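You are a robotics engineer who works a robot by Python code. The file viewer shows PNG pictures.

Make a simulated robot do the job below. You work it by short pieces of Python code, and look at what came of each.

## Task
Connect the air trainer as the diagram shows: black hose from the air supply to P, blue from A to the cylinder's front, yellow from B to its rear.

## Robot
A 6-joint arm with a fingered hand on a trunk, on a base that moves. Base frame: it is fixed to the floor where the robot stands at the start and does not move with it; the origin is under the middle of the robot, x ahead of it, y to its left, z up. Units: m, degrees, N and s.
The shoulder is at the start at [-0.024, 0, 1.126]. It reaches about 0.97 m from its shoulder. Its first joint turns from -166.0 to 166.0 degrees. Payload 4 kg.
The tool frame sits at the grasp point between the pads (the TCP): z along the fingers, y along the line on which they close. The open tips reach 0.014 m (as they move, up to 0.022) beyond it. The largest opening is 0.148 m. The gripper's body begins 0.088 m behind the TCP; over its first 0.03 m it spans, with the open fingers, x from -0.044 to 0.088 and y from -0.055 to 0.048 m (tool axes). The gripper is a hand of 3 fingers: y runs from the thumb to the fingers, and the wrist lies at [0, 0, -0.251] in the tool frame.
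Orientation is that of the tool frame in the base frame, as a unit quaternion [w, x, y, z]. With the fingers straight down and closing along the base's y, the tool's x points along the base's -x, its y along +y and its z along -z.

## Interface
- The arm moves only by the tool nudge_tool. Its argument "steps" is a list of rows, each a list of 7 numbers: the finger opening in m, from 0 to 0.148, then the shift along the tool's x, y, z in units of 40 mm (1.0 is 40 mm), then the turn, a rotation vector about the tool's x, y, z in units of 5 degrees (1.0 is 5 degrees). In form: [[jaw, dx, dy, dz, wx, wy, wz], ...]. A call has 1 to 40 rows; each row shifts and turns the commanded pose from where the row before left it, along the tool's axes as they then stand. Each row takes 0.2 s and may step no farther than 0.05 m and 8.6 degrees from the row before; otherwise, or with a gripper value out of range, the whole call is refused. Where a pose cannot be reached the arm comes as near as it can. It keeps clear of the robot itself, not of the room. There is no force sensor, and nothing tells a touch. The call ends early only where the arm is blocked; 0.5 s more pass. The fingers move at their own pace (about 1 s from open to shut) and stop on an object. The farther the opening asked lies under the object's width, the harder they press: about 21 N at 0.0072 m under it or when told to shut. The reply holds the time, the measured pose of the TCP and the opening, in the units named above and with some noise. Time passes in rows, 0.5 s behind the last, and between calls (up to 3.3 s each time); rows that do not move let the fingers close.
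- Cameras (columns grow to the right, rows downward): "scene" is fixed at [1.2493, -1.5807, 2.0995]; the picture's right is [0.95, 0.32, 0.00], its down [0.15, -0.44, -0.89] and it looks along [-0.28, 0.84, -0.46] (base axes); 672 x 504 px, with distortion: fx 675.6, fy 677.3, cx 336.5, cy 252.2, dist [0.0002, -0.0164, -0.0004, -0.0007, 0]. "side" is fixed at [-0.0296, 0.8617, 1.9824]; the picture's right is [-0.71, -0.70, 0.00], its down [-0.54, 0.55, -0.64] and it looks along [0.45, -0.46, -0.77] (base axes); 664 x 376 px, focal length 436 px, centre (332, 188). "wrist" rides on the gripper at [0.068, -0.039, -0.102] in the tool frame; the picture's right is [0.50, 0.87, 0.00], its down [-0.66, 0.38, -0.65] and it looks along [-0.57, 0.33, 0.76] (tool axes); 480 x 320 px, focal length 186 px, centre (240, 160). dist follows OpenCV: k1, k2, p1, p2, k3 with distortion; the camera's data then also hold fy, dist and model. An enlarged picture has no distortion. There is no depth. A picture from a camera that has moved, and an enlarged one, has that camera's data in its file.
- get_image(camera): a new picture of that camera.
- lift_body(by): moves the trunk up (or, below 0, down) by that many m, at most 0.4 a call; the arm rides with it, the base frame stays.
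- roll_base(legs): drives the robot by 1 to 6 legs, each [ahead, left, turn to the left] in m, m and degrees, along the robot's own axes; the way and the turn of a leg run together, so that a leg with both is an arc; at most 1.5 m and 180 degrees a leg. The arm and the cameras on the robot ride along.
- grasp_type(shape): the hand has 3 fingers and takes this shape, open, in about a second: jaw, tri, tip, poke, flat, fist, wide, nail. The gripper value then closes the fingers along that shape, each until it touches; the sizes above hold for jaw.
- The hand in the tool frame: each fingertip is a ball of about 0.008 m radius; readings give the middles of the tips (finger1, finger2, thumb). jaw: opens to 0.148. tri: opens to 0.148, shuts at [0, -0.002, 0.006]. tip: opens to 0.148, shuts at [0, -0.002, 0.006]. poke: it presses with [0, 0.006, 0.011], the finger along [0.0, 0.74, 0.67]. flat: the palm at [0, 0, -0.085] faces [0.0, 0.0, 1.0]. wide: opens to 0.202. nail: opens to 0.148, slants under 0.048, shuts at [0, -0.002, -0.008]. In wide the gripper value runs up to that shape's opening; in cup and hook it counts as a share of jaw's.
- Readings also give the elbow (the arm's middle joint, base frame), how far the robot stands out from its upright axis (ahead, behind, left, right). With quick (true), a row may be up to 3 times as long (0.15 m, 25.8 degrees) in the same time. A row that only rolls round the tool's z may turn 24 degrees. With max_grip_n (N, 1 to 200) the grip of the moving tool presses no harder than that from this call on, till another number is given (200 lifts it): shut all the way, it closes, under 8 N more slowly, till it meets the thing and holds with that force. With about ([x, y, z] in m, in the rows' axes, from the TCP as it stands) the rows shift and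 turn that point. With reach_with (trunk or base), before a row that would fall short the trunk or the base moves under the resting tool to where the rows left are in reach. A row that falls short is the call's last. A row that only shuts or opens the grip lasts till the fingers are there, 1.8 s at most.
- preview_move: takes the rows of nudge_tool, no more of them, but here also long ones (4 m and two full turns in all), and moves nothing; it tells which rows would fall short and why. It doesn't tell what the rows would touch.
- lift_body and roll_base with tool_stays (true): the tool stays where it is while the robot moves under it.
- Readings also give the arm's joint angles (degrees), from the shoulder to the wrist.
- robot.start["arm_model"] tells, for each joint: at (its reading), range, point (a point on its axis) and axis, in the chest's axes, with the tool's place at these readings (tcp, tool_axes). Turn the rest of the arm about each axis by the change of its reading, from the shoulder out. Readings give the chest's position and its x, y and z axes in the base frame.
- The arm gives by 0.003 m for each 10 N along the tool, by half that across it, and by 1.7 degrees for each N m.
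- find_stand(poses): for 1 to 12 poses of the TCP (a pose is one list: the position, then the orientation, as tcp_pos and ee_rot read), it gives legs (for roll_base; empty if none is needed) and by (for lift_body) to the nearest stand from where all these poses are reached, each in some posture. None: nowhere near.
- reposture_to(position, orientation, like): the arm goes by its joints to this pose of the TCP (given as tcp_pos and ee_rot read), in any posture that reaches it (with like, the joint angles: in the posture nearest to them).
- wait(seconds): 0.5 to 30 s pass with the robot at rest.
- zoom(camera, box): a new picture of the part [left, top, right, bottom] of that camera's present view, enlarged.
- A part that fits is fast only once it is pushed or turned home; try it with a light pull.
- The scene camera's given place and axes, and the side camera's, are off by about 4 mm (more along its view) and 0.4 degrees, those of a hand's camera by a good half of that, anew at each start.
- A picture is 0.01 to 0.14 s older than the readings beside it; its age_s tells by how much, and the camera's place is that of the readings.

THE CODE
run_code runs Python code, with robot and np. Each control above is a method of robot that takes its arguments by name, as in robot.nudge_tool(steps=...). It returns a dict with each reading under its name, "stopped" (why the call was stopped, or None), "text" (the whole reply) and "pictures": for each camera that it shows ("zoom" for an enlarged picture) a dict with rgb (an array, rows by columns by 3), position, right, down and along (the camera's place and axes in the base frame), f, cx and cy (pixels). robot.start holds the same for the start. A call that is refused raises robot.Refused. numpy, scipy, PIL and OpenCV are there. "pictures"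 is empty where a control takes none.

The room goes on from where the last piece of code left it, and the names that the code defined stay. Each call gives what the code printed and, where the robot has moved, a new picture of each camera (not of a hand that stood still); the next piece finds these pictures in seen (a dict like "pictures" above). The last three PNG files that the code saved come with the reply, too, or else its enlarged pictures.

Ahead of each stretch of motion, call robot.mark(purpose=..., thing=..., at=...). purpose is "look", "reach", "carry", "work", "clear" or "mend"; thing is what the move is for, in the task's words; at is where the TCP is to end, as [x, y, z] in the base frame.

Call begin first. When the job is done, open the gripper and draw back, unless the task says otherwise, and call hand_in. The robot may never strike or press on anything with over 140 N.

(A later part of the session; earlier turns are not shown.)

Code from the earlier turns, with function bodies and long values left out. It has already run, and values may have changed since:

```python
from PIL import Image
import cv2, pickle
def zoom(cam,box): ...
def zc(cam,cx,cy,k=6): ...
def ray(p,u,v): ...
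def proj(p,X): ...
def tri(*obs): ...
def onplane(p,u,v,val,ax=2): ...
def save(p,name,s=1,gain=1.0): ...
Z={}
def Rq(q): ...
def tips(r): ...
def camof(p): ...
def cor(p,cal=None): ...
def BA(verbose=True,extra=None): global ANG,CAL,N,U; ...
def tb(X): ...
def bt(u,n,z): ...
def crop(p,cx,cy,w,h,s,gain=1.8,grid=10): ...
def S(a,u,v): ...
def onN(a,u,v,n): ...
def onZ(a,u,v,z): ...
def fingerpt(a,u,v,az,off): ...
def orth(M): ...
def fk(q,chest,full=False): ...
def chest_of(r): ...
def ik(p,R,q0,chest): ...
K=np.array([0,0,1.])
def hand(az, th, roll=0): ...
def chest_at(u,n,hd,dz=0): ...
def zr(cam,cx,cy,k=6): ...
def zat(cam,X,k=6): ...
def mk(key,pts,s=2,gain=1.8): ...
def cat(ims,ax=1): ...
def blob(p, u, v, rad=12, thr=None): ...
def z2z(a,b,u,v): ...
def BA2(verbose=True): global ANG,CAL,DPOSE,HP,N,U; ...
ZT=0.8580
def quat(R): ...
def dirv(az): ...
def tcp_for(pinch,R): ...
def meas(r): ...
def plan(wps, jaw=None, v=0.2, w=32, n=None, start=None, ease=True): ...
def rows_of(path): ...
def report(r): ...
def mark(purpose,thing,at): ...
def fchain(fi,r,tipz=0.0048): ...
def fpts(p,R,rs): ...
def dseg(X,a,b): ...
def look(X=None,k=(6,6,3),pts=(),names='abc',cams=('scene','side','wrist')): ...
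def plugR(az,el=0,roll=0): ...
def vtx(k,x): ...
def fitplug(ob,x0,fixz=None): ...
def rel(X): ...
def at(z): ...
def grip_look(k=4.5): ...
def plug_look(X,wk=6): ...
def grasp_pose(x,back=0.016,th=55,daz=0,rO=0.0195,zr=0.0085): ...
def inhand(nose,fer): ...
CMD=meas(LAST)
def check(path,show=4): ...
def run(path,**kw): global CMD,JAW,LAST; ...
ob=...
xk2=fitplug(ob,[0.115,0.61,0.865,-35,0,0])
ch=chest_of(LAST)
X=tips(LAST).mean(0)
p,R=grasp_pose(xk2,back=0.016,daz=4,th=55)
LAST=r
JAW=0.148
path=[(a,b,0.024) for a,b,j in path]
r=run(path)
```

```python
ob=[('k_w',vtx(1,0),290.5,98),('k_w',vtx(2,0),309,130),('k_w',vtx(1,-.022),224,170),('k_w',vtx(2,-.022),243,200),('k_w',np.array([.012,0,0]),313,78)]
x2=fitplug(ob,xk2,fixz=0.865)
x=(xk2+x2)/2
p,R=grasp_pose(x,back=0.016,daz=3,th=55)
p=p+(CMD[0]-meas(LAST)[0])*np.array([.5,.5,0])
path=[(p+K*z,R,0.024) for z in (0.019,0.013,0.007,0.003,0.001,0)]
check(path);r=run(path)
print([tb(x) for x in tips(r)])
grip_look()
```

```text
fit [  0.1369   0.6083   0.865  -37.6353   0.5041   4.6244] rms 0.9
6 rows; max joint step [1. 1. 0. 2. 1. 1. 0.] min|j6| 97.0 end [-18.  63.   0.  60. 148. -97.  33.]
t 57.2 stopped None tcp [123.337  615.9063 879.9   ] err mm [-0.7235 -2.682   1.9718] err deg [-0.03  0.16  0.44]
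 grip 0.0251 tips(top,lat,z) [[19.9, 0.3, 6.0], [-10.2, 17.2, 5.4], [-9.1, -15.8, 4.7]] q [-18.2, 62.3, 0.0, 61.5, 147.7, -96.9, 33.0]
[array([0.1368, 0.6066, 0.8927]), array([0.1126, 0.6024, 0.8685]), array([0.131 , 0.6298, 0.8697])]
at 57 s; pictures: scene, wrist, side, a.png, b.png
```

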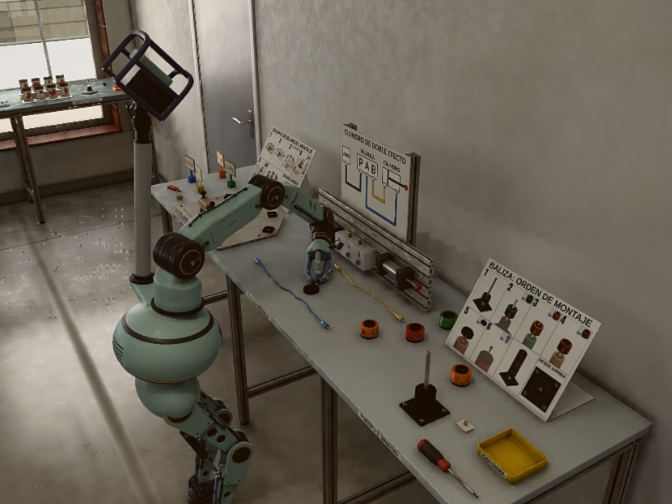

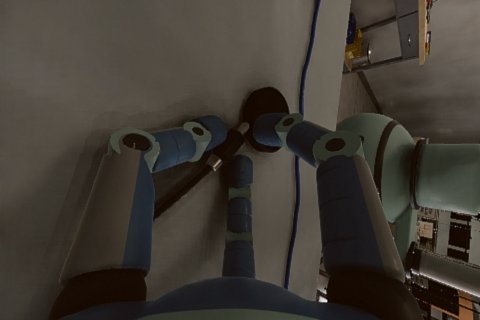

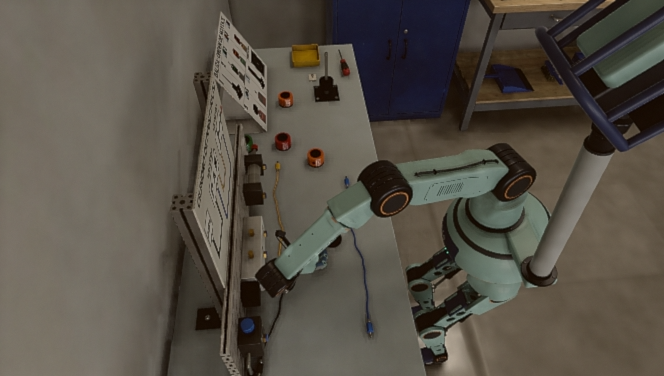

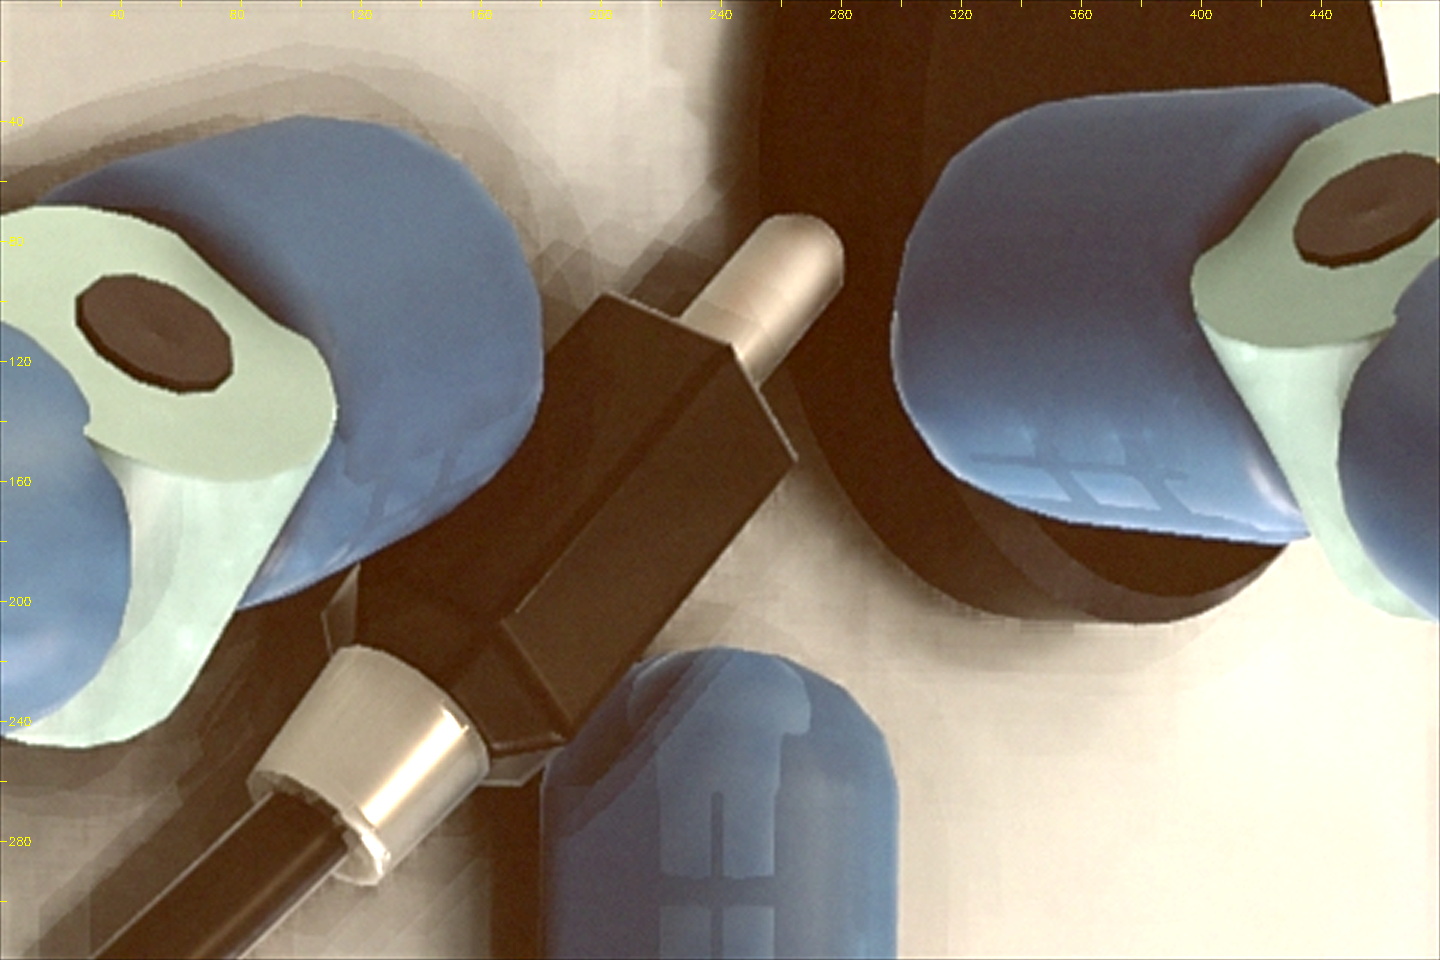

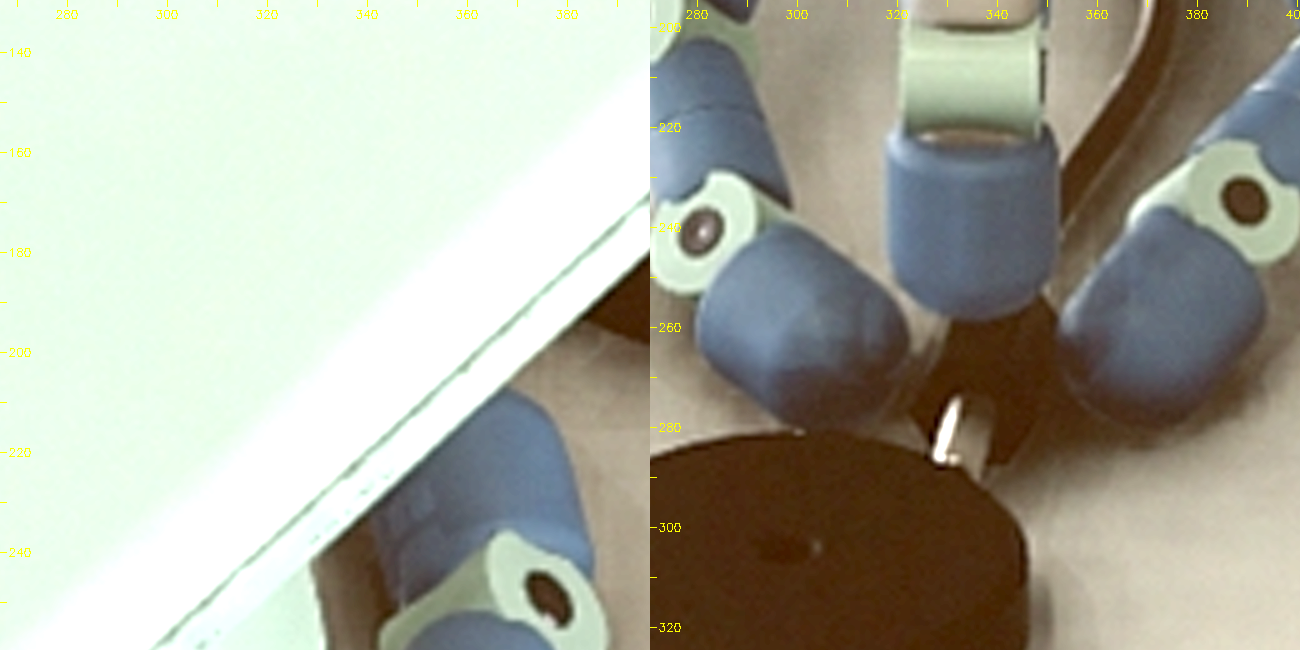

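```python
p,R=CMD
mark('mend','black hose',p-K*0.003)
r=run([(p,R,0.008),(p-K*0.0015,R,0.008),(p-K*0.003,R,0.008)]+[(p-K*0.003,R,0.008)]*3,max_grip_n=10)
print([tb(x) for x in tips(r)])
grip_look()
```

```text
t 58.6 stopped None tcp [122.0296 619.5037 877.6   ] err mm [-2.031   0.9154  2.6718] err deg [-0.08  0.17  0.53]
 grip 0.0165 tips(top,lat,z) [[6.1, -0.1, 1.3], [-3.6, 13.3, 3.8], [-6.0, -11.6, 3.4]] q [-18.2, 62.7, 0.0, 61.2, 147.6, -96.9, 33.0]
[array([0.1259, 0.617 , 0.8818]), array([0.1155, 0.6079, 0.8725]), array([0.1279, 0.6295, 0.8707])]
at 59 s; pictures: scene, wrist, side, a.png, b.png
```

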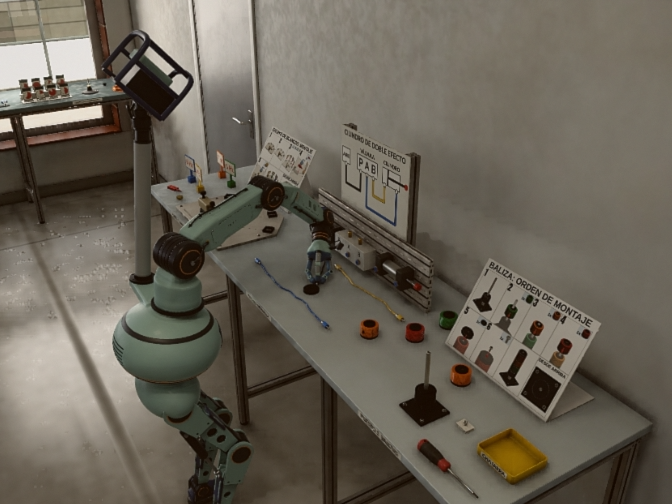

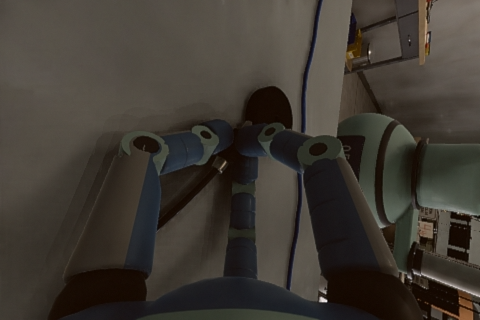

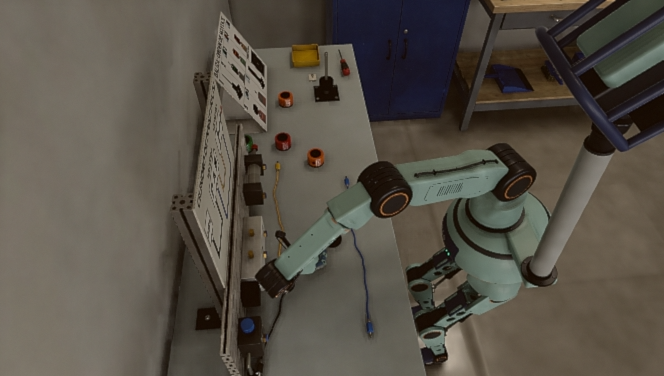

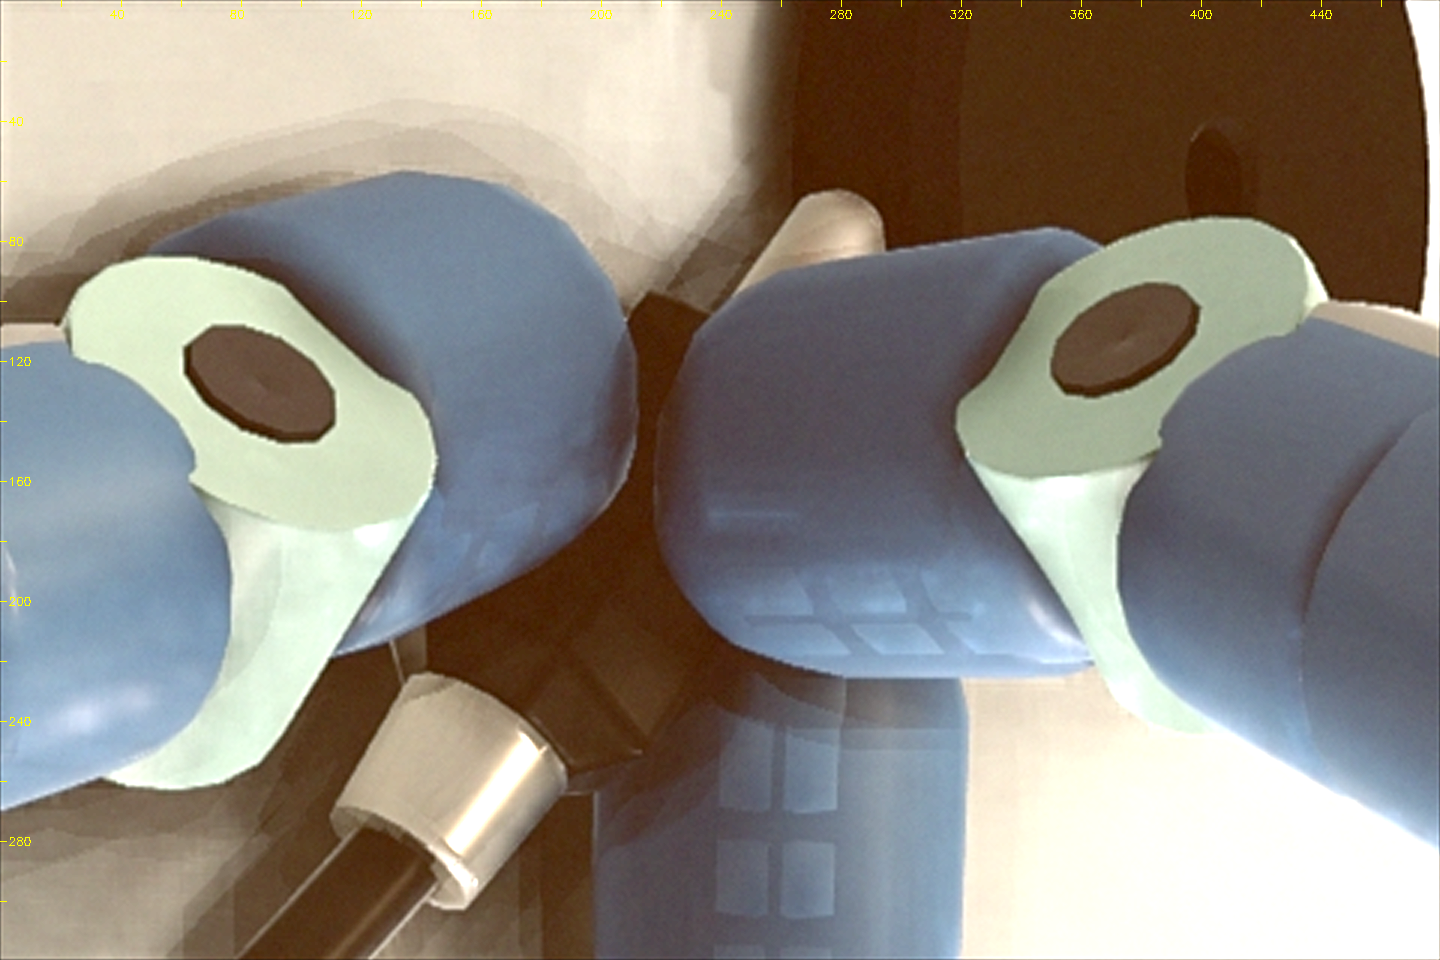

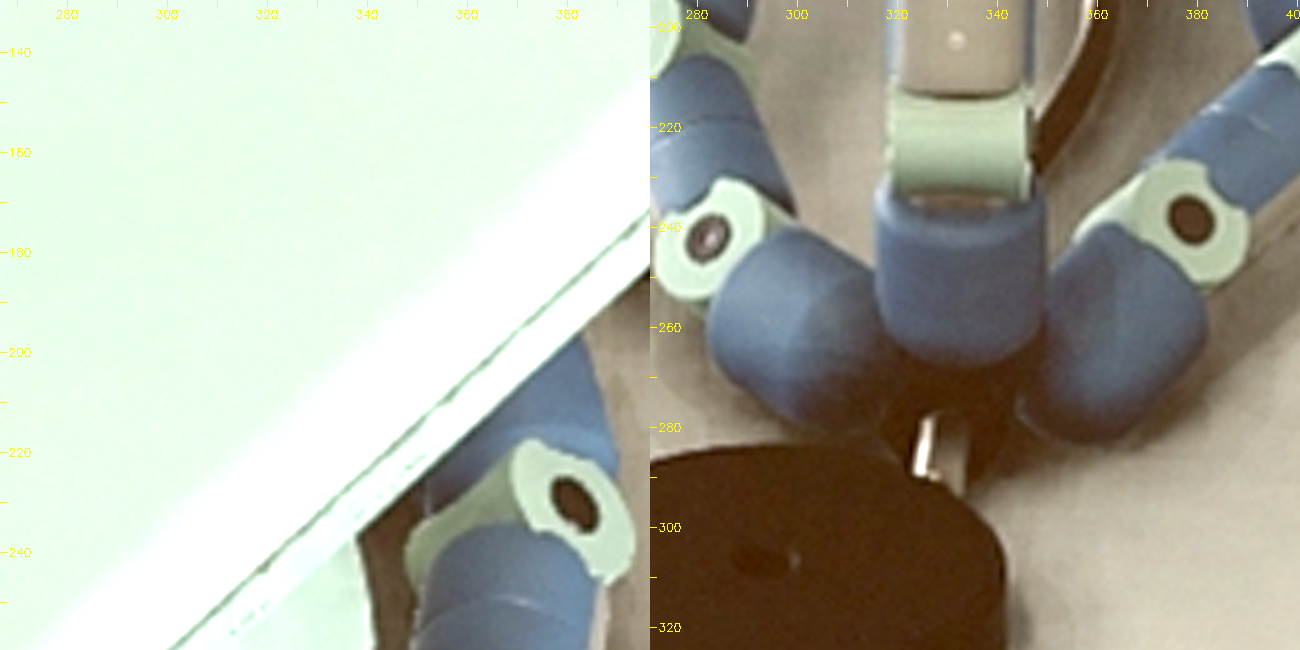

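```python
p,R=CMD
mark('carry','black hose',p+K*0.033)
r=run([(p+K*z,R,JAW) for z in (0.002,0.006,0.013,0.022,0.029,0.033)])
grip_look()
```

```text
t 60.3 stopped None tcp [123.5801 616.2393 909.3   ] err mm [-0.4804 -2.349   1.3718] err deg [-0.15  0.23  0.37]
 grip 0.0142 tips(top,lat,z) [[8.0, -0.2, 2.9], [-7.2, 11.5, 4.9], [-6.0, -10.3, 4.4]] q [-18.3, 59.0, 0.0, 63.1, 147.6, -98.4, 32.0]
at 60 s; pictures: scene, wrist, side, a.png, b.png
```

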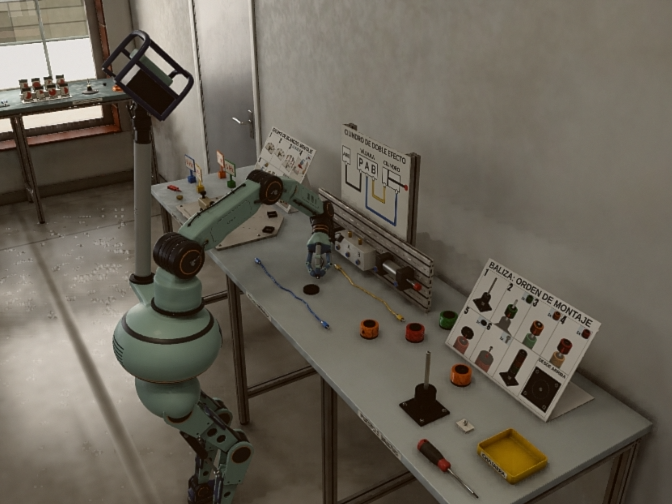

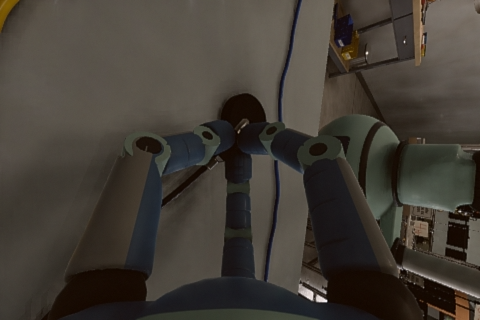

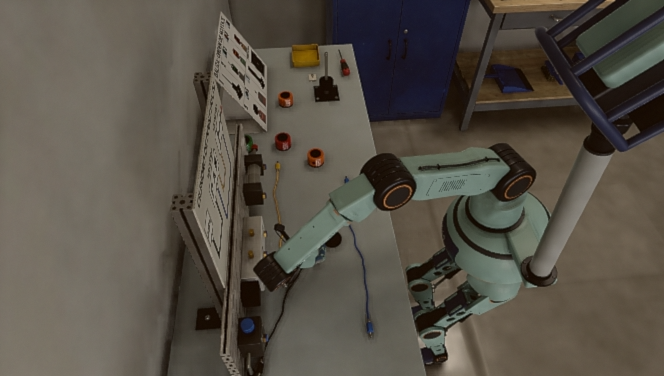

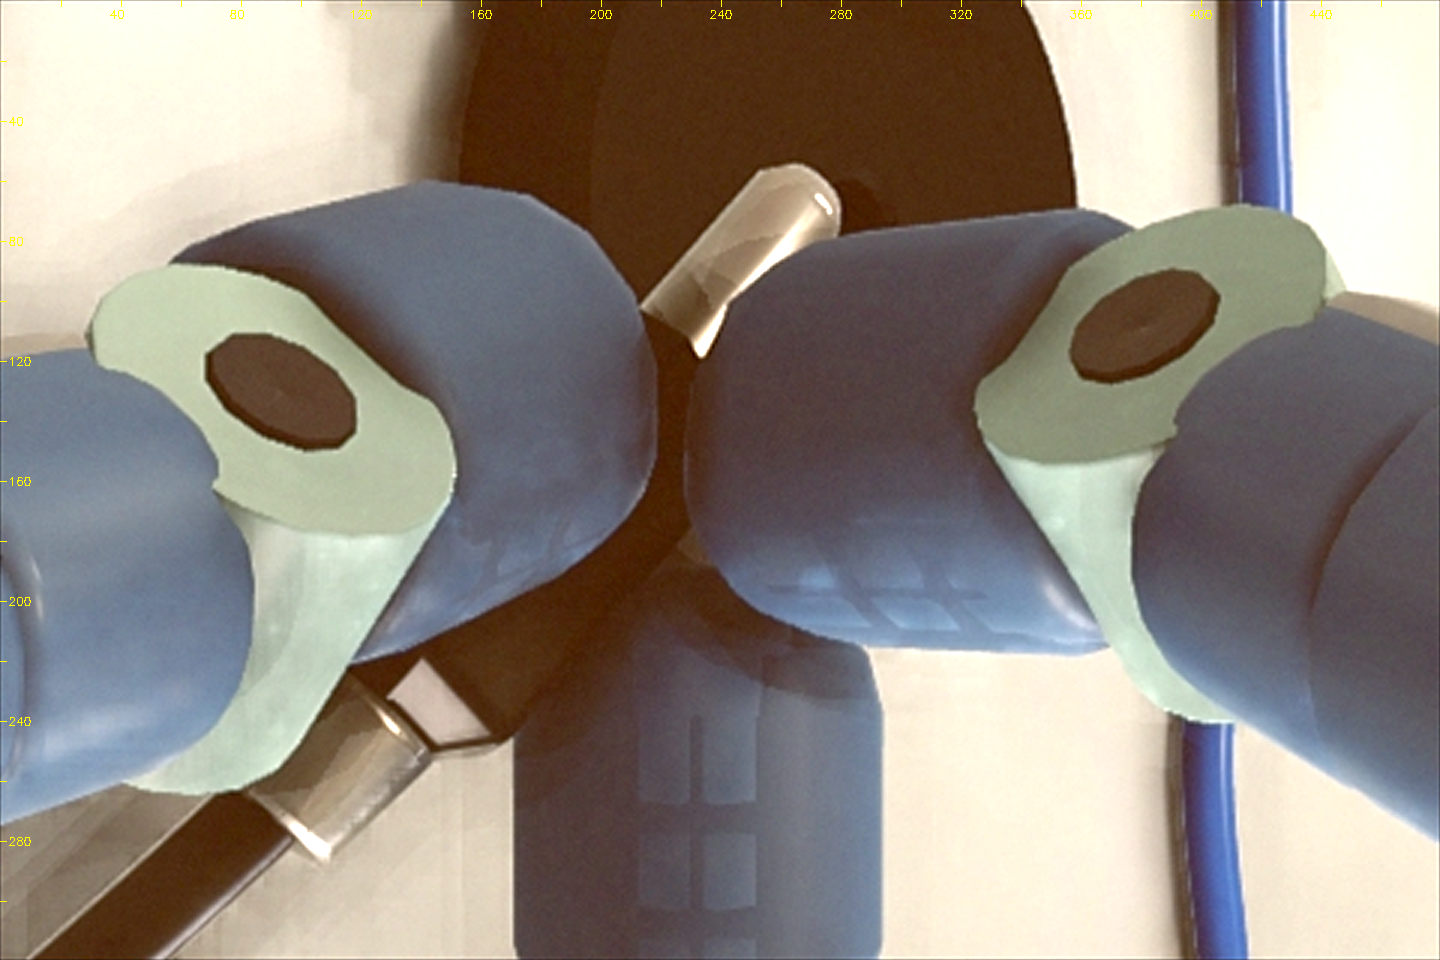

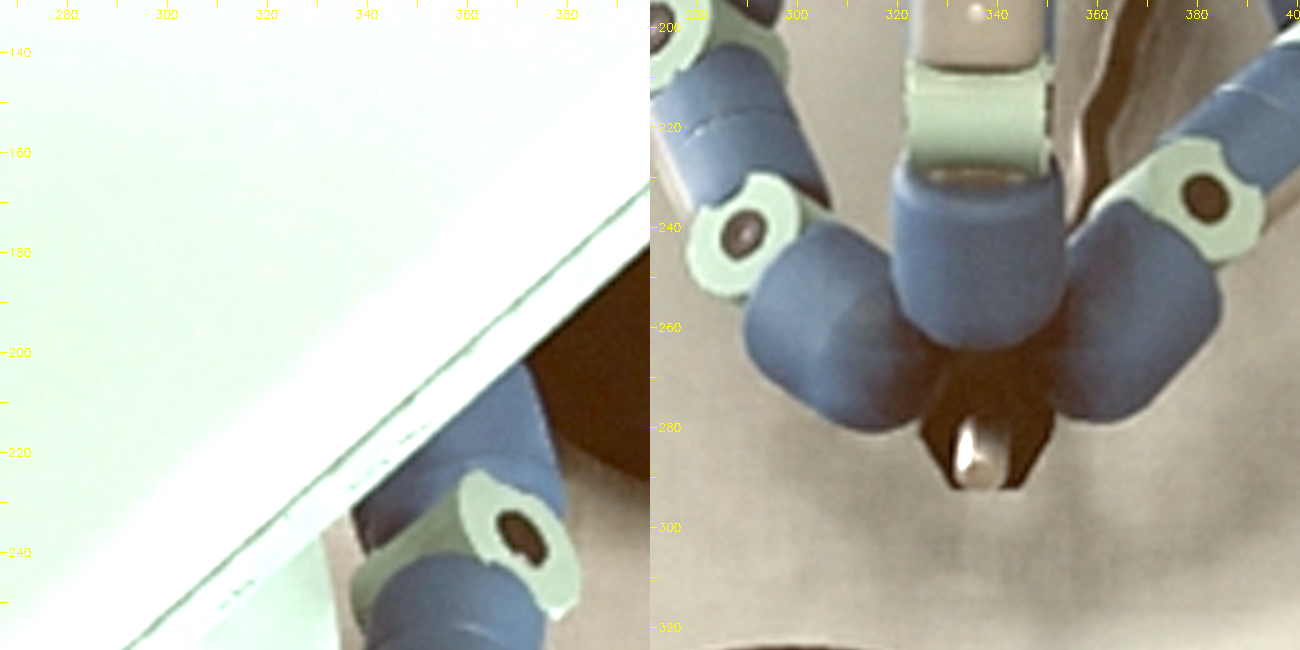

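```python
from scipy.optimize import minimize
import time
class Rod:
    # table-frame elastica with a plug at each end; node0=nose of end 0, node1=its ferrule end
    def __init__(s,pts,Lh=0.335,n=14,EI=0.0011,mp=0.010,mh=0.018,mu=0.6):
        s.l=np.r_[0.048,np.full(n,Lh/n),0.048];s.EI=EI;s.mu=mu
        pts=np.array(pts,float);d=np.r_[0,np.cumsum(np.linalg.norm(np.diff(pts,axis=0),axis=1))];t=np.r_[0,np.cumsum(s.l)]/s.l.sum()*d[-1]
        s.x=np.array([np.interp(t,d,pts[:,i]) for i in range(3)]).T
        m=np.r_[0,np.full(n+1,mh*Lh/n),0];m[[0,1,-1,-2]]+=mp/2;s.w=m*9.81
        s.z0=np.r_[ZT+.007,ZT+.007,np.full(n-1,ZT+.0025),ZT+.007,ZT+.007]
        s.kb=EI/np.r_[Lh/n/2,np.full(n-1,Lh/n),Lh/n/2];s.fix={}
    def step(s,it=2):
        x0=s.x.copy();x=x0.copy();free=np.ones(len(x),bool)
        for i,v in s.fix.items(): x[i]=v;free[i]=False
        kc=150.;ks=400.
        for _ in range(it):
            Nf=kc*np.maximum(s.z0-(x0 if _==0 else x)[:,2],0)
            def f(v):
                y=x.copy();y[free]=v.reshape(-1,3)*1e-2
                e=np.diff(y,axis=0);ln=np.linalg.norm(e,axis=1);t=e/ln[:,None]
                E=0.5*ks*((ln-s.l)**2).sum();ge=ks*(ln-s.l)[:,None]*t
                dt=np.diff(t,axis=0);E+=0.5*(s.kb*(dt**2).sum(1)).sum();gt=np.zeros_like(t);gt[1:]+=s.kb[:,None]*dt;gt[:-1]-=s.kb[:,None]*dt
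                ge+=(gt-t*(gt*t).sum(1)[:,None])/ln[:,None]
                g=np.zeros_like(y);g[1:]+=ge;g[:-1]-=ge
                E+=s.w@y[:,2];g[:,2]+=s.w
                pz=np.maximum(s.z0-y[:,2],0);E+=0.5*kc*(pz**2).sum();g[:,2]-=kc*pz
                pn=np.maximum(y[:,1]-0.815,0);E+=0.5*kc*(pn**2).sum();g[:,1]+=kc*pn
                dx=(y-x0)[:,:2];nn=np.sqrt((dx**2).sum(1)+0.0003**2);E+=s.mu*Nf@nn;g[:,:2]+=s.mu*(Nf/nn)[:,None]*dx
                return E*1e3,g[free].ravel()*10
            r=minimize(f,x[free].ravel()*100,jac=True,method='L-BFGS-B',options=dict(maxiter=400,ftol=1e-13,gtol=1e-4));x[free]=r.x.reshape(-1,3)*1e-2
        s.x=x
    def hold(s,end,nose,az,el):
        a=np.array([np.cos(np.radians(az))*np.cos(np.radians(el)),np.sin(np.radians(az))*np.cos(np.radians(el)),np.sin(np.radians(el))])
        i,j=(0,1) if end==0 else (len(s.x)-1,len(s.x)-2);s.fix[i]=np.array(nose);s.fix[j]=np.array(nose)-0.048*a
    def follow(s,end,W,ds=0.015):
        out=[];W=np.array(W,float)
        for a,b in zip(W,W[1:]):
            m=int(max(np.linalg.norm(b[:3]-a[:3])/ds,np.abs(b[3:]-a[3:]).max()/8,1))+1
            for t in np.linspace(0,1,m+1)[1:]:
                w=a+(b-a)*t;s.hold(end,w[:3],w[3],w[4]);s.step()
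            out.append(s.x.copy())
        return out
def endinfo(x,end):
    i,j=(0,1) if end==0 else (-1,-2);d=x[i]-x[j];return np.r_[x[i].round(3),np.degrees(np.arctan2(d[1],d[0])).round(0)]
def plan_view(shapes,name='a.png',extra=[]):
    im=np.full((560,1100,3),235,np.uint8)
    P=lambda u,n:(int((u+0.4)*1000),int((0.88-n)*1000))
    cv2.line(im,P(-.4,.377),P(.7,.377),(0,0,0),2);cv2.line(im,P(-.23,.822),P(.49,.822),(0,0,0),2)
    for a,b in[(-.187,-.119),(-.013,.185),(.26,.292),(.38,.412)]: cv2.rectangle(im,P(a,.77),P(b,.822),(90,90,90),1)
    cv2.circle(im,P(.151,.576),28,(0,0,0),1);cv2.circle(im,P(.484,.597),30,(255,120,0),1);cv2.circle(im,P(.578,.708),30,(255,0,0),1)
    for (a,b),c in extra: cv2.line(im,P(*a),P(*b),c,2)
    for k,x in enumerate(shapes):
        c=(int(255*k/max(1,len(shapes)-1)),60,int(200-200*k/max(1,len(shapes)-1)))
        cv2.polylines(im,[np.array([P(*p[:2]) for p in x])],False,c,1+(k==len(shapes)-1))
        for i,j in((0,1),(-1,-2)): cv2.line(im,P(*x[i][:2]),P(*x[j][:2]),c,5)
    save(im,name)
t0=time.time()
# check against the earlier lift: far ferrule was seen near u=0.64 (hand z 1.02) and u=0.53 (hand z 1.14)
for EI in (0.0005,0.0011,0.0025):
    rod=Rod([(0.322,0.455,0.865),(0.755,0.442,0.865)],EI=EI);rod.step()
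    o=rod.follow(0,[(0.322,0.455,0.865,172,0),(0.326,0.456,0.893,177,14),(0.312,0.50,1.019,168,33),(0.315,0.485,1.146,172,50),(0.29,0.50,1.22,160,50),(0.152,0.575,1.266,150,57)])
    print(EI,[endinfo(x,1) for x in o[1:]],o[-1][-2].round(3),round(time.time()-t0))
print('seen',onZ('scene',363,381,0.865),onZ('scene',351,368,0.865))
```

```text
0.0005 [array([ 0.702,  0.445,  0.864, -7.   ]), array([ 0.632,  0.452,  0.864, -5.   ]), array([ 0.53 ,  0.46 ,  0.865, -5.   ]), array([  0.284,   0.5  ,   0.864, -29.   ])] [0.267 0.51  0.908] 6
0.0011 [array([ 0.705,  0.445,  0.864, -6.   ]), array([ 0.636,  0.451,  0.864, -5.   ]), array([ 0.532,  0.457,  0.865, -5.   ]), array([  0.285,   0.498,   0.864, -30.   ])] [0.272 0.506 0.91 ] 11
0.0025 [array([ 0.707,  0.444,  0.864, -6.   ]), array([ 0.638,  0.449,  0.864, -5.   ]), array([ 0.531,  0.45 ,  0.865, -6.   ]), array([  0.286,   0.498,   0.865, -30.   ])] [0.275 0.504 0.911] 18
seen [0.6839 0.4457 0.865 ] [0.6147 0.4485 0.865 ]
at 60 s; pictures: none, as the robot has not moved
```

```python
for EI,mp,mh,mu in [(0.006,0.010,0.018,0.6),(0.012,0.010,0.018,0.6),(0.002,0.02,0.008,0.9),(0.005,0.02,0.008,0.9),(0.001,0.02,0.003,1.2)]:
    rod=Rod([(0.322,0.455,0.865),(0.755,0.442,0.865)],EI=EI,mp=mp,mh=mh,mu=mu);rod.step()
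    o=rod.follow(0,[(0.322,0.455,0.865,172,0),(0.326,0.456,0.893,177,14),(0.312,0.50,1.019,168,33),(0.315,0.485,1.146,172,50),(0.29,0.50,1.22,160,50),(0.152,0.575,1.266,150,57)],ds=0.025)
    print(EI,mp,mh,mu,[endinfo(x,1)[0] for x in o[1:]],o[-1][-2].round(3),np.linalg.norm(np.diff(o[2],axis=0),axis=1).sum().round(3))
    if EI==0.006: print(o[2].round(3)[::2])
```

```text
0.006 0.01 0.018 0.6 [np.float64(0.708), np.float64(0.639), np.float64(0.528), np.float64(0.291)] [0.279 0.501 0.911] 0.433
[[0.315 0.485 1.146]
 [0.361 0.479 1.091]
 [0.394 0.474 1.056]
 [0.428 0.47  1.022]
 [0.464 0.466 0.99 ]
 [0.501 0.462 0.96 ]
 [0.539 0.457 0.931]
 [0.579 0.453 0.904]
 [0.639 0.447 0.864]]
0.012 0.01 0.018 0.6 [np.float64(0.709), np.float64(0.639), np.float64(0.523), np.float64(0.307)] [0.293 0.493 0.916] 0.433
0.002 0.02 0.008 0.9 [np.float64(0.711), np.float64(0.642), np.float64(0.532), np.float64(0.284)] [0.273 0.505 0.91 ] 0.436
0.005 0.02 0.008 0.9 [np.float64(0.712), np.float64(0.642), np.float64(0.529), np.float64(0.288)] [0.277 0.503 0.91 ] 0.436
0.001 0.02 0.003 1.2 [np.float64(0.713), np.float64(0.642), np.float64(0.517), np.float64(0.283)] [0.27  0.507 0.909] 0.436
at 60 s; pictures: none, as the robot has not moved
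```

```python
EX=[(((-0.158,0.497),(0.405,0.495)),(0,80,255)),(((0.045,0.734),(0.499,0.731)),(220,180,0))]
def newrod(): 
    rod=Rod([(0.146,0.602,0.90),(0.105,0.63,0.885),(0.03,0.68,0.865),(-0.02,0.718,0.861),(-0.09,0.735,0.861),(-0.185,0.783,0.865),(-0.233,0.79,0.865)],EI=0.0004)
    rod.hold(0,(0.146,0.602,0.90),-33,14);rod.step();rod.step();return rod
ims=[]
for W in ([(0.146,0.602,0.90,-33,14),(0.21,0.53,0.93,-20,14),(0.22,0.54,0.93,20,14),(0.12,0.62,0.93,60,8),(0.02,0.71,0.92,90,0),(0.016,0.775,0.917,90,0)],
          [(0.146,0.602,0.90,-33,14),(0.17,0.50,0.93,-25,14),(0.15,0.46,0.93,15,14),(0.10,0.56,0.93,60,8),(0.02,0.70,0.92,90,0),(0.016,0.775,0.917,90,0)]):
    rod=newrod();o=[rod.x.copy()]+rod.follow(0,W,ds=0.02);print([endinfo(x,1) for x in o])
    plan_view(o,'a.png',EX);ims.append(np.array(Image.open('a.png')))
save(cat(ims,0),'a.png')
```

```text
[array([ -0.231,   0.796,   0.865, 164.   ]), array([ -0.148,   0.756,   0.865, 144.   ]), array([ -0.121,   0.735,   0.865, 134.   ]), array([ -0.102,   0.746,   0.865, 105.   ]), array([-0.093,  0.748,  0.865, 88.   ]), array([-0.092,  0.748,  0.865, 84.   ])]
[array([ -0.231,   0.796,   0.865, 164.   ]), array([ -0.163,   0.762,   0.865, 138.   ]), array([ -0.126,   0.722,   0.865, 118.   ]), array([ -0.119,   0.724,   0.865, 108.   ]), array([-0.11 ,  0.727,  0.865, 91.   ]), array([-0.113,  0.727,  0.865, 92.   ])]
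at 60 s; pictures: a.png
```

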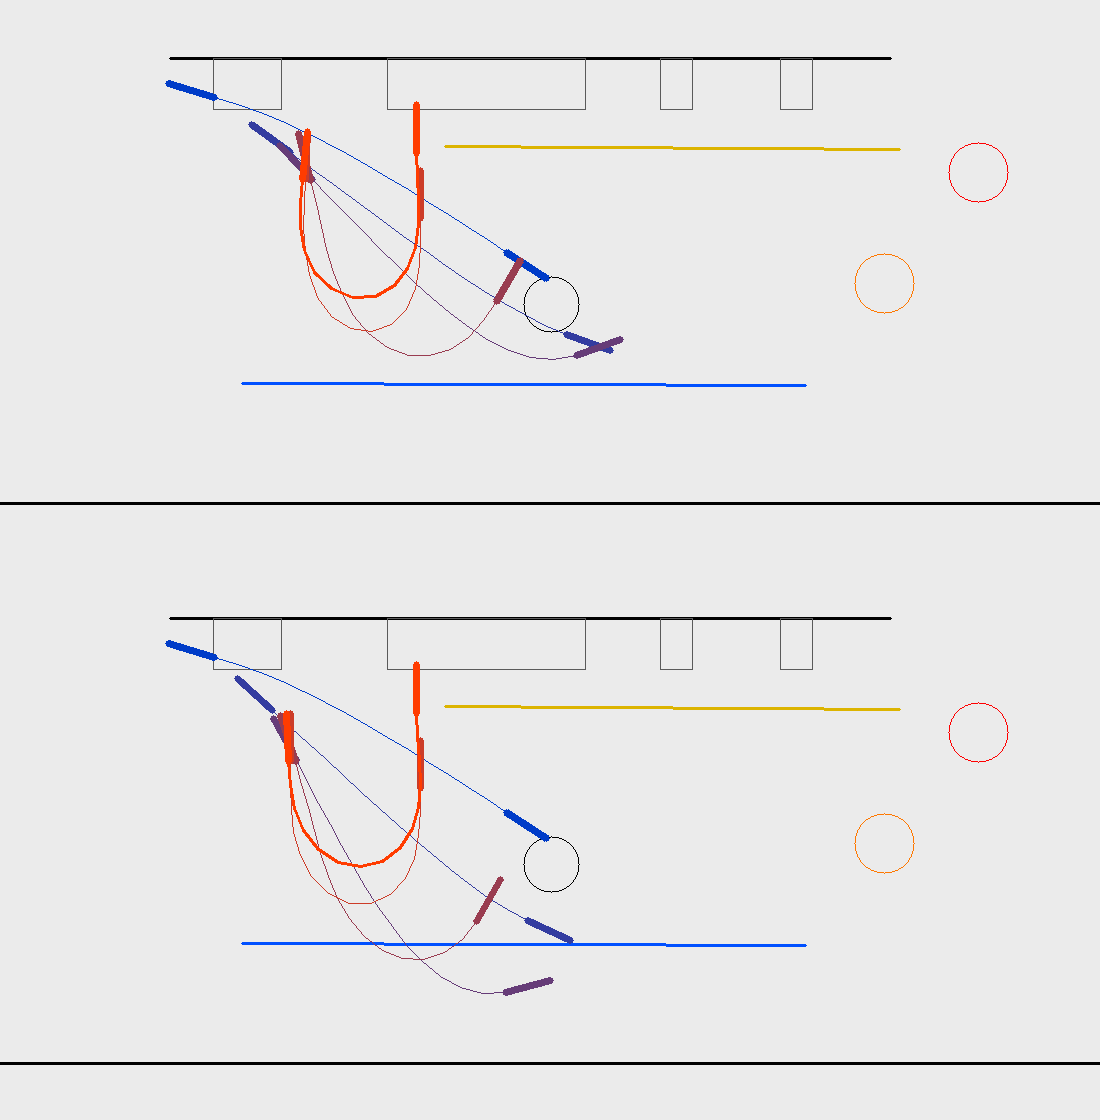

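```python
G0=Z['g_w']
mark('carry','black hose',bt(0.016,0.70,0.93))
path=plan([(bt(0.165,0.545,0.935),hand(-22,55)),(bt(0.165,0.515,0.94),hand(12,54)),(bt(0.10,0.585,0.94),hand(55,50))],v=0.09,w=24)
check(path);r=run(path)
grip_look()
Z['v2']=zc('side',300,290,2.5);save(crop(Z['v2'],332,188,664,376,2,grid=40),'c.png')
```

```text
23 rows; max joint step [1. 4. 0. 8. 4. 4. 1.] min|j6| 48.0 end [-28.  25.   0. 133.  75. -48.  40.]
t 65.2 stopped None tcp [ 98.1651 583.3238 938.7   ] err mm [-1.8349 -1.6762 -1.3   ] err deg [-0.12  0.09  0.1 ]
 grip 0.0129 tips(top,lat,z) [[8.0, -0.2, 2.9], [-5.8, 11.2, 4.4], [-5.5, -9.7, 4.2]] q [-28.1, 24.8, 0.0, 133.9, 74.9, -47.9, 40.3]
at 65 s; pictures: scene, wrist, side, a.png, b.png, c.png
```

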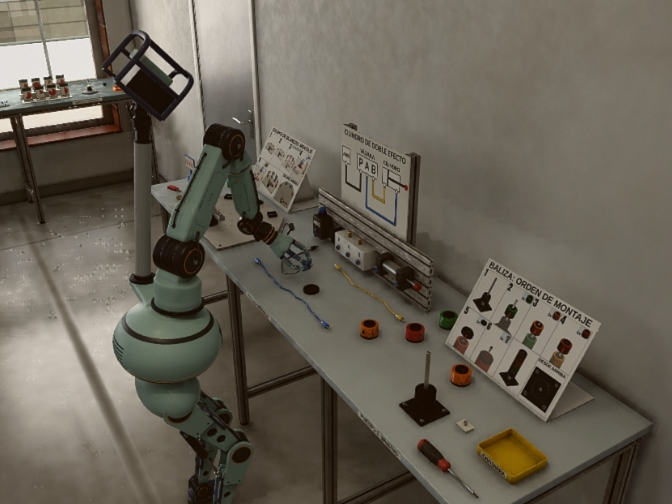

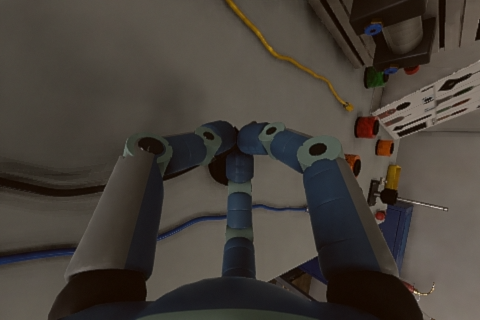

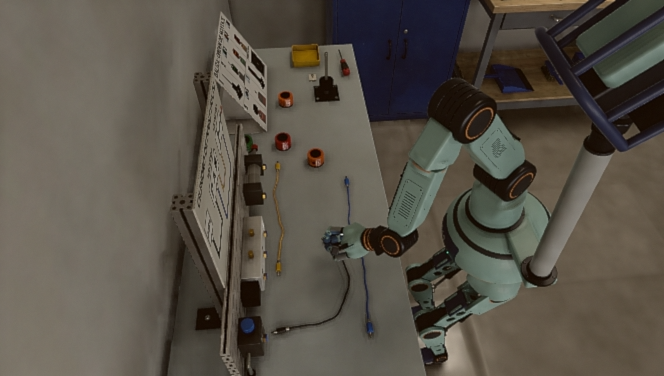

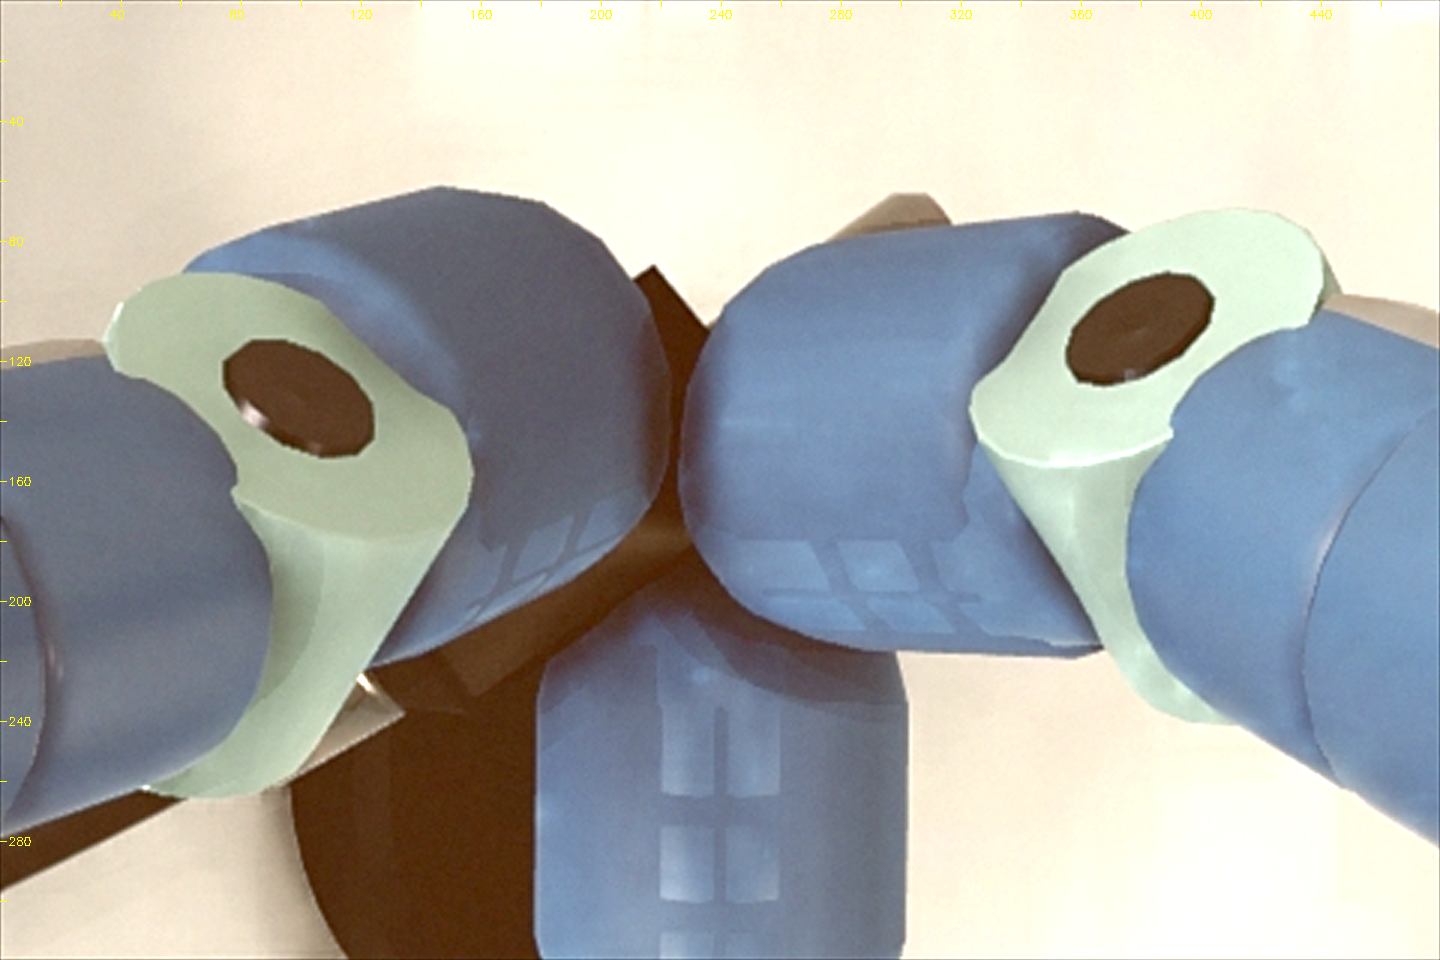

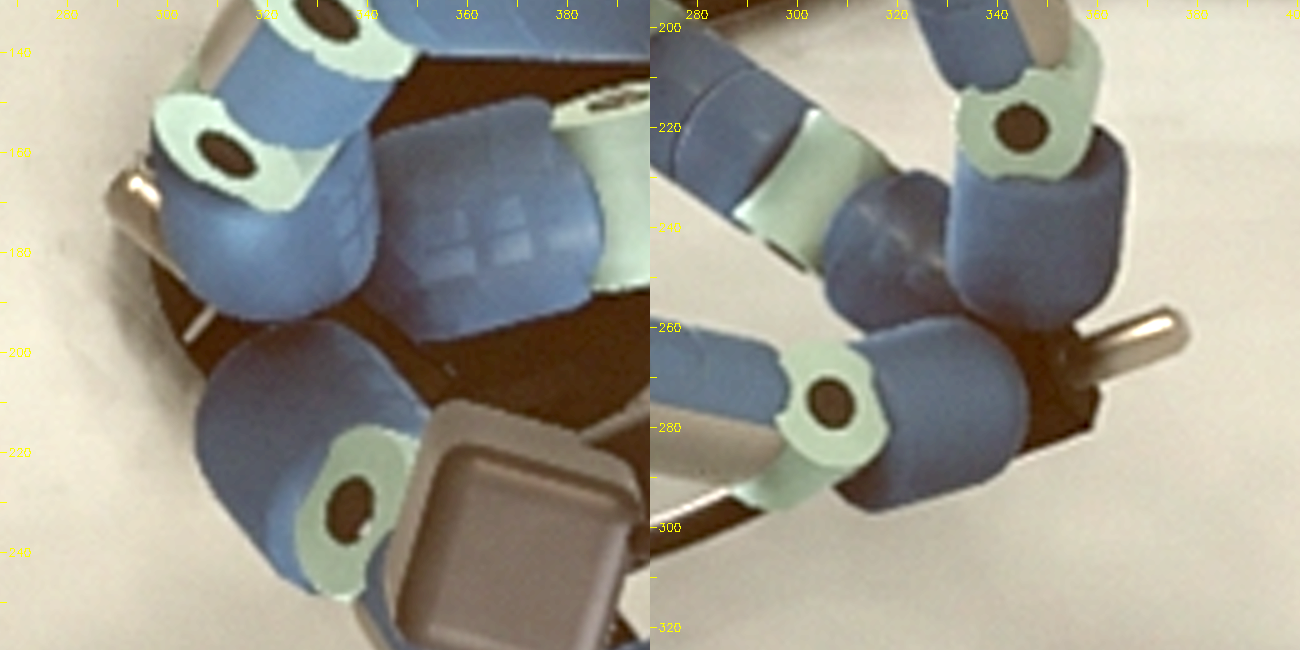

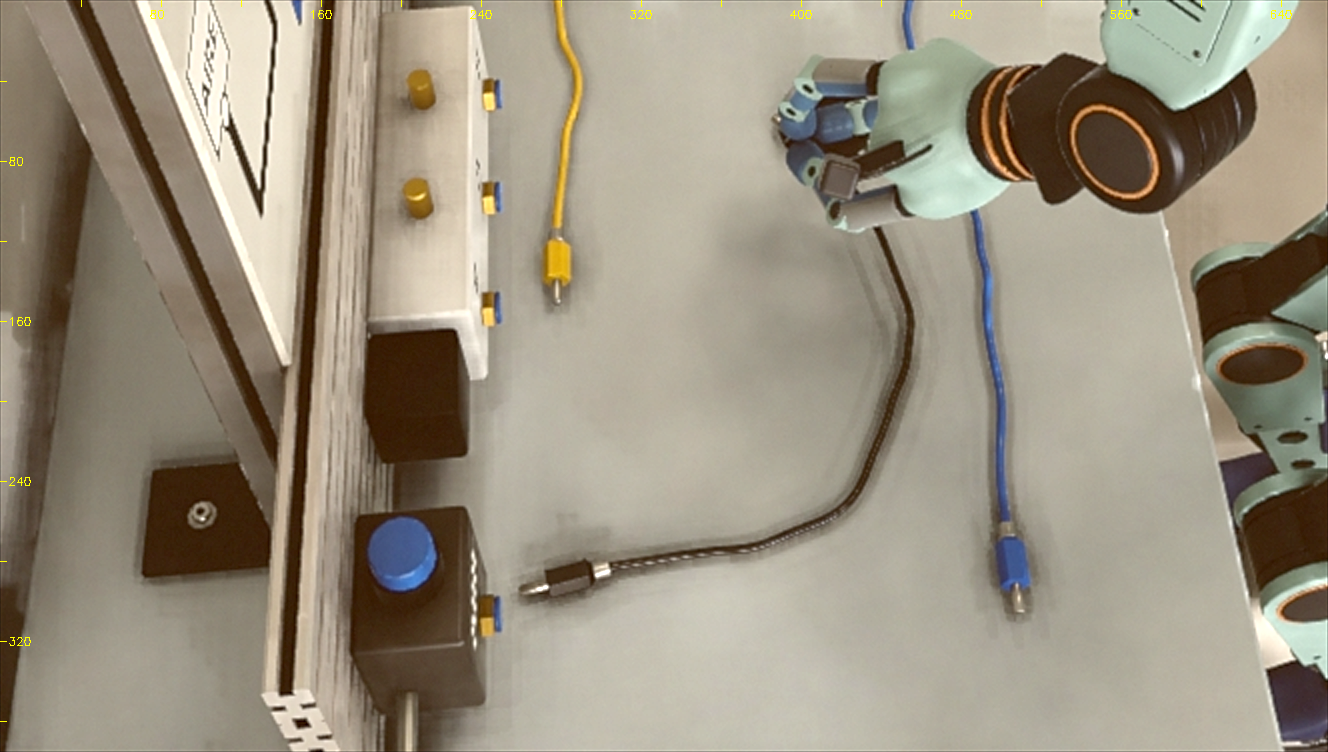

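```python
nose,e=tri(S('g_s',294.5,170),S('g_c',373.5,261.3),S('g_w',300,80));print(e)
def axis_from_lines(nose,obs):
    # each obs: a second pixel on the plug's axis; planes through nose
    ns=[]
    for a,u,v in obs:
        o,d=ray(*S(a,u,v));n_=np.cross(d,nose-o);ns.append(n_/np.linalg.norm(n_))
    a=np.linalg.svd(np.array(ns))[2][-1];o,d=ray(*S(*obs[0]))
    t=np.linalg.lstsq(np.array([a,-d]).T,o-nose,rcond=None)[0][0]
    return -a*np.sign(t)
a=axis_from_lines(nose,[('g_c',290,298),('g_w',70,232)]);inhand(nose,nose-a*0.045)
a=axis_from_lines(nose,[('g_c',355,269),('g_s',310,186)]);inhand(nose,nose-a*0.045)
```

```text
[0.0014819794840040265, 0.0008601463831138001, 0.0021839269675356394]
len 45.0 az 51.0 el 29.9 nose [114.4538 603.0066 932.0344]
nose tool [11.3211  2.0977 23.7613] axis [0.9383 0.0619 0.3403]
  tip rel hex front [ 1.6  1.  18.5]
  tip rel hex front [-10.1 -10.9  12. ]
  tip rel hex front [-11.2  10.   13. ]
len 45.0 az 51.8 el 30.2 nose [114.4538 603.0066 932.0344]
nose tool [11.3211  2.0977 23.7613] axis [0.941  0.049  0.3348]
  tip rel hex front [ 1.7  1.3 18.6]
  tip rel hex front [-10.1 -10.5  12.2]
  tip rel hex front [-11.   10.4  13.1]
at 65 s; pictures: none, as the robot has not moved
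```

```python
mark('mend','black hose',bt(0.014,0.685,0.884))
path=plan([(bt(0.055,0.635,0.915),hand(78,48)),(bt(0.016,0.68,0.895),hand(96,50)),(bt(0.014,0.685,0.884),hand(98,54))],v=0.08,w=24)
check(path);r=run(path)
grip_look()
Z['v2']=zc('side',300,290,2.5);save(crop(Z['v2'],332,188,664,376,2,grid=40),'c.png')
```

```text
12 rows; max joint step [1. 2. 0. 2. 8. 5. 2.] min|j6| 36.0 end [-17.  38.   0. 125.  11. -45.  55.]
t 68.1 stopped None tcp [ 12.6741 682.0831 883.8   ] err mm [-1.3259 -2.9169 -0.2   ] err deg [-0.27  0.21  0.04]
 grip 0.0121 tips(top,lat,z) [[6.5, -1.1, 3.6], [-4.4, 10.3, 3.9], [-5.5, -9.7, 4.2]] q [-16.8, 37.3, 0.0, 125.8, 10.9, -44.7, 55.5]
at 69 s; pictures: scene, wrist, side, a.png, b.png, c.png
```

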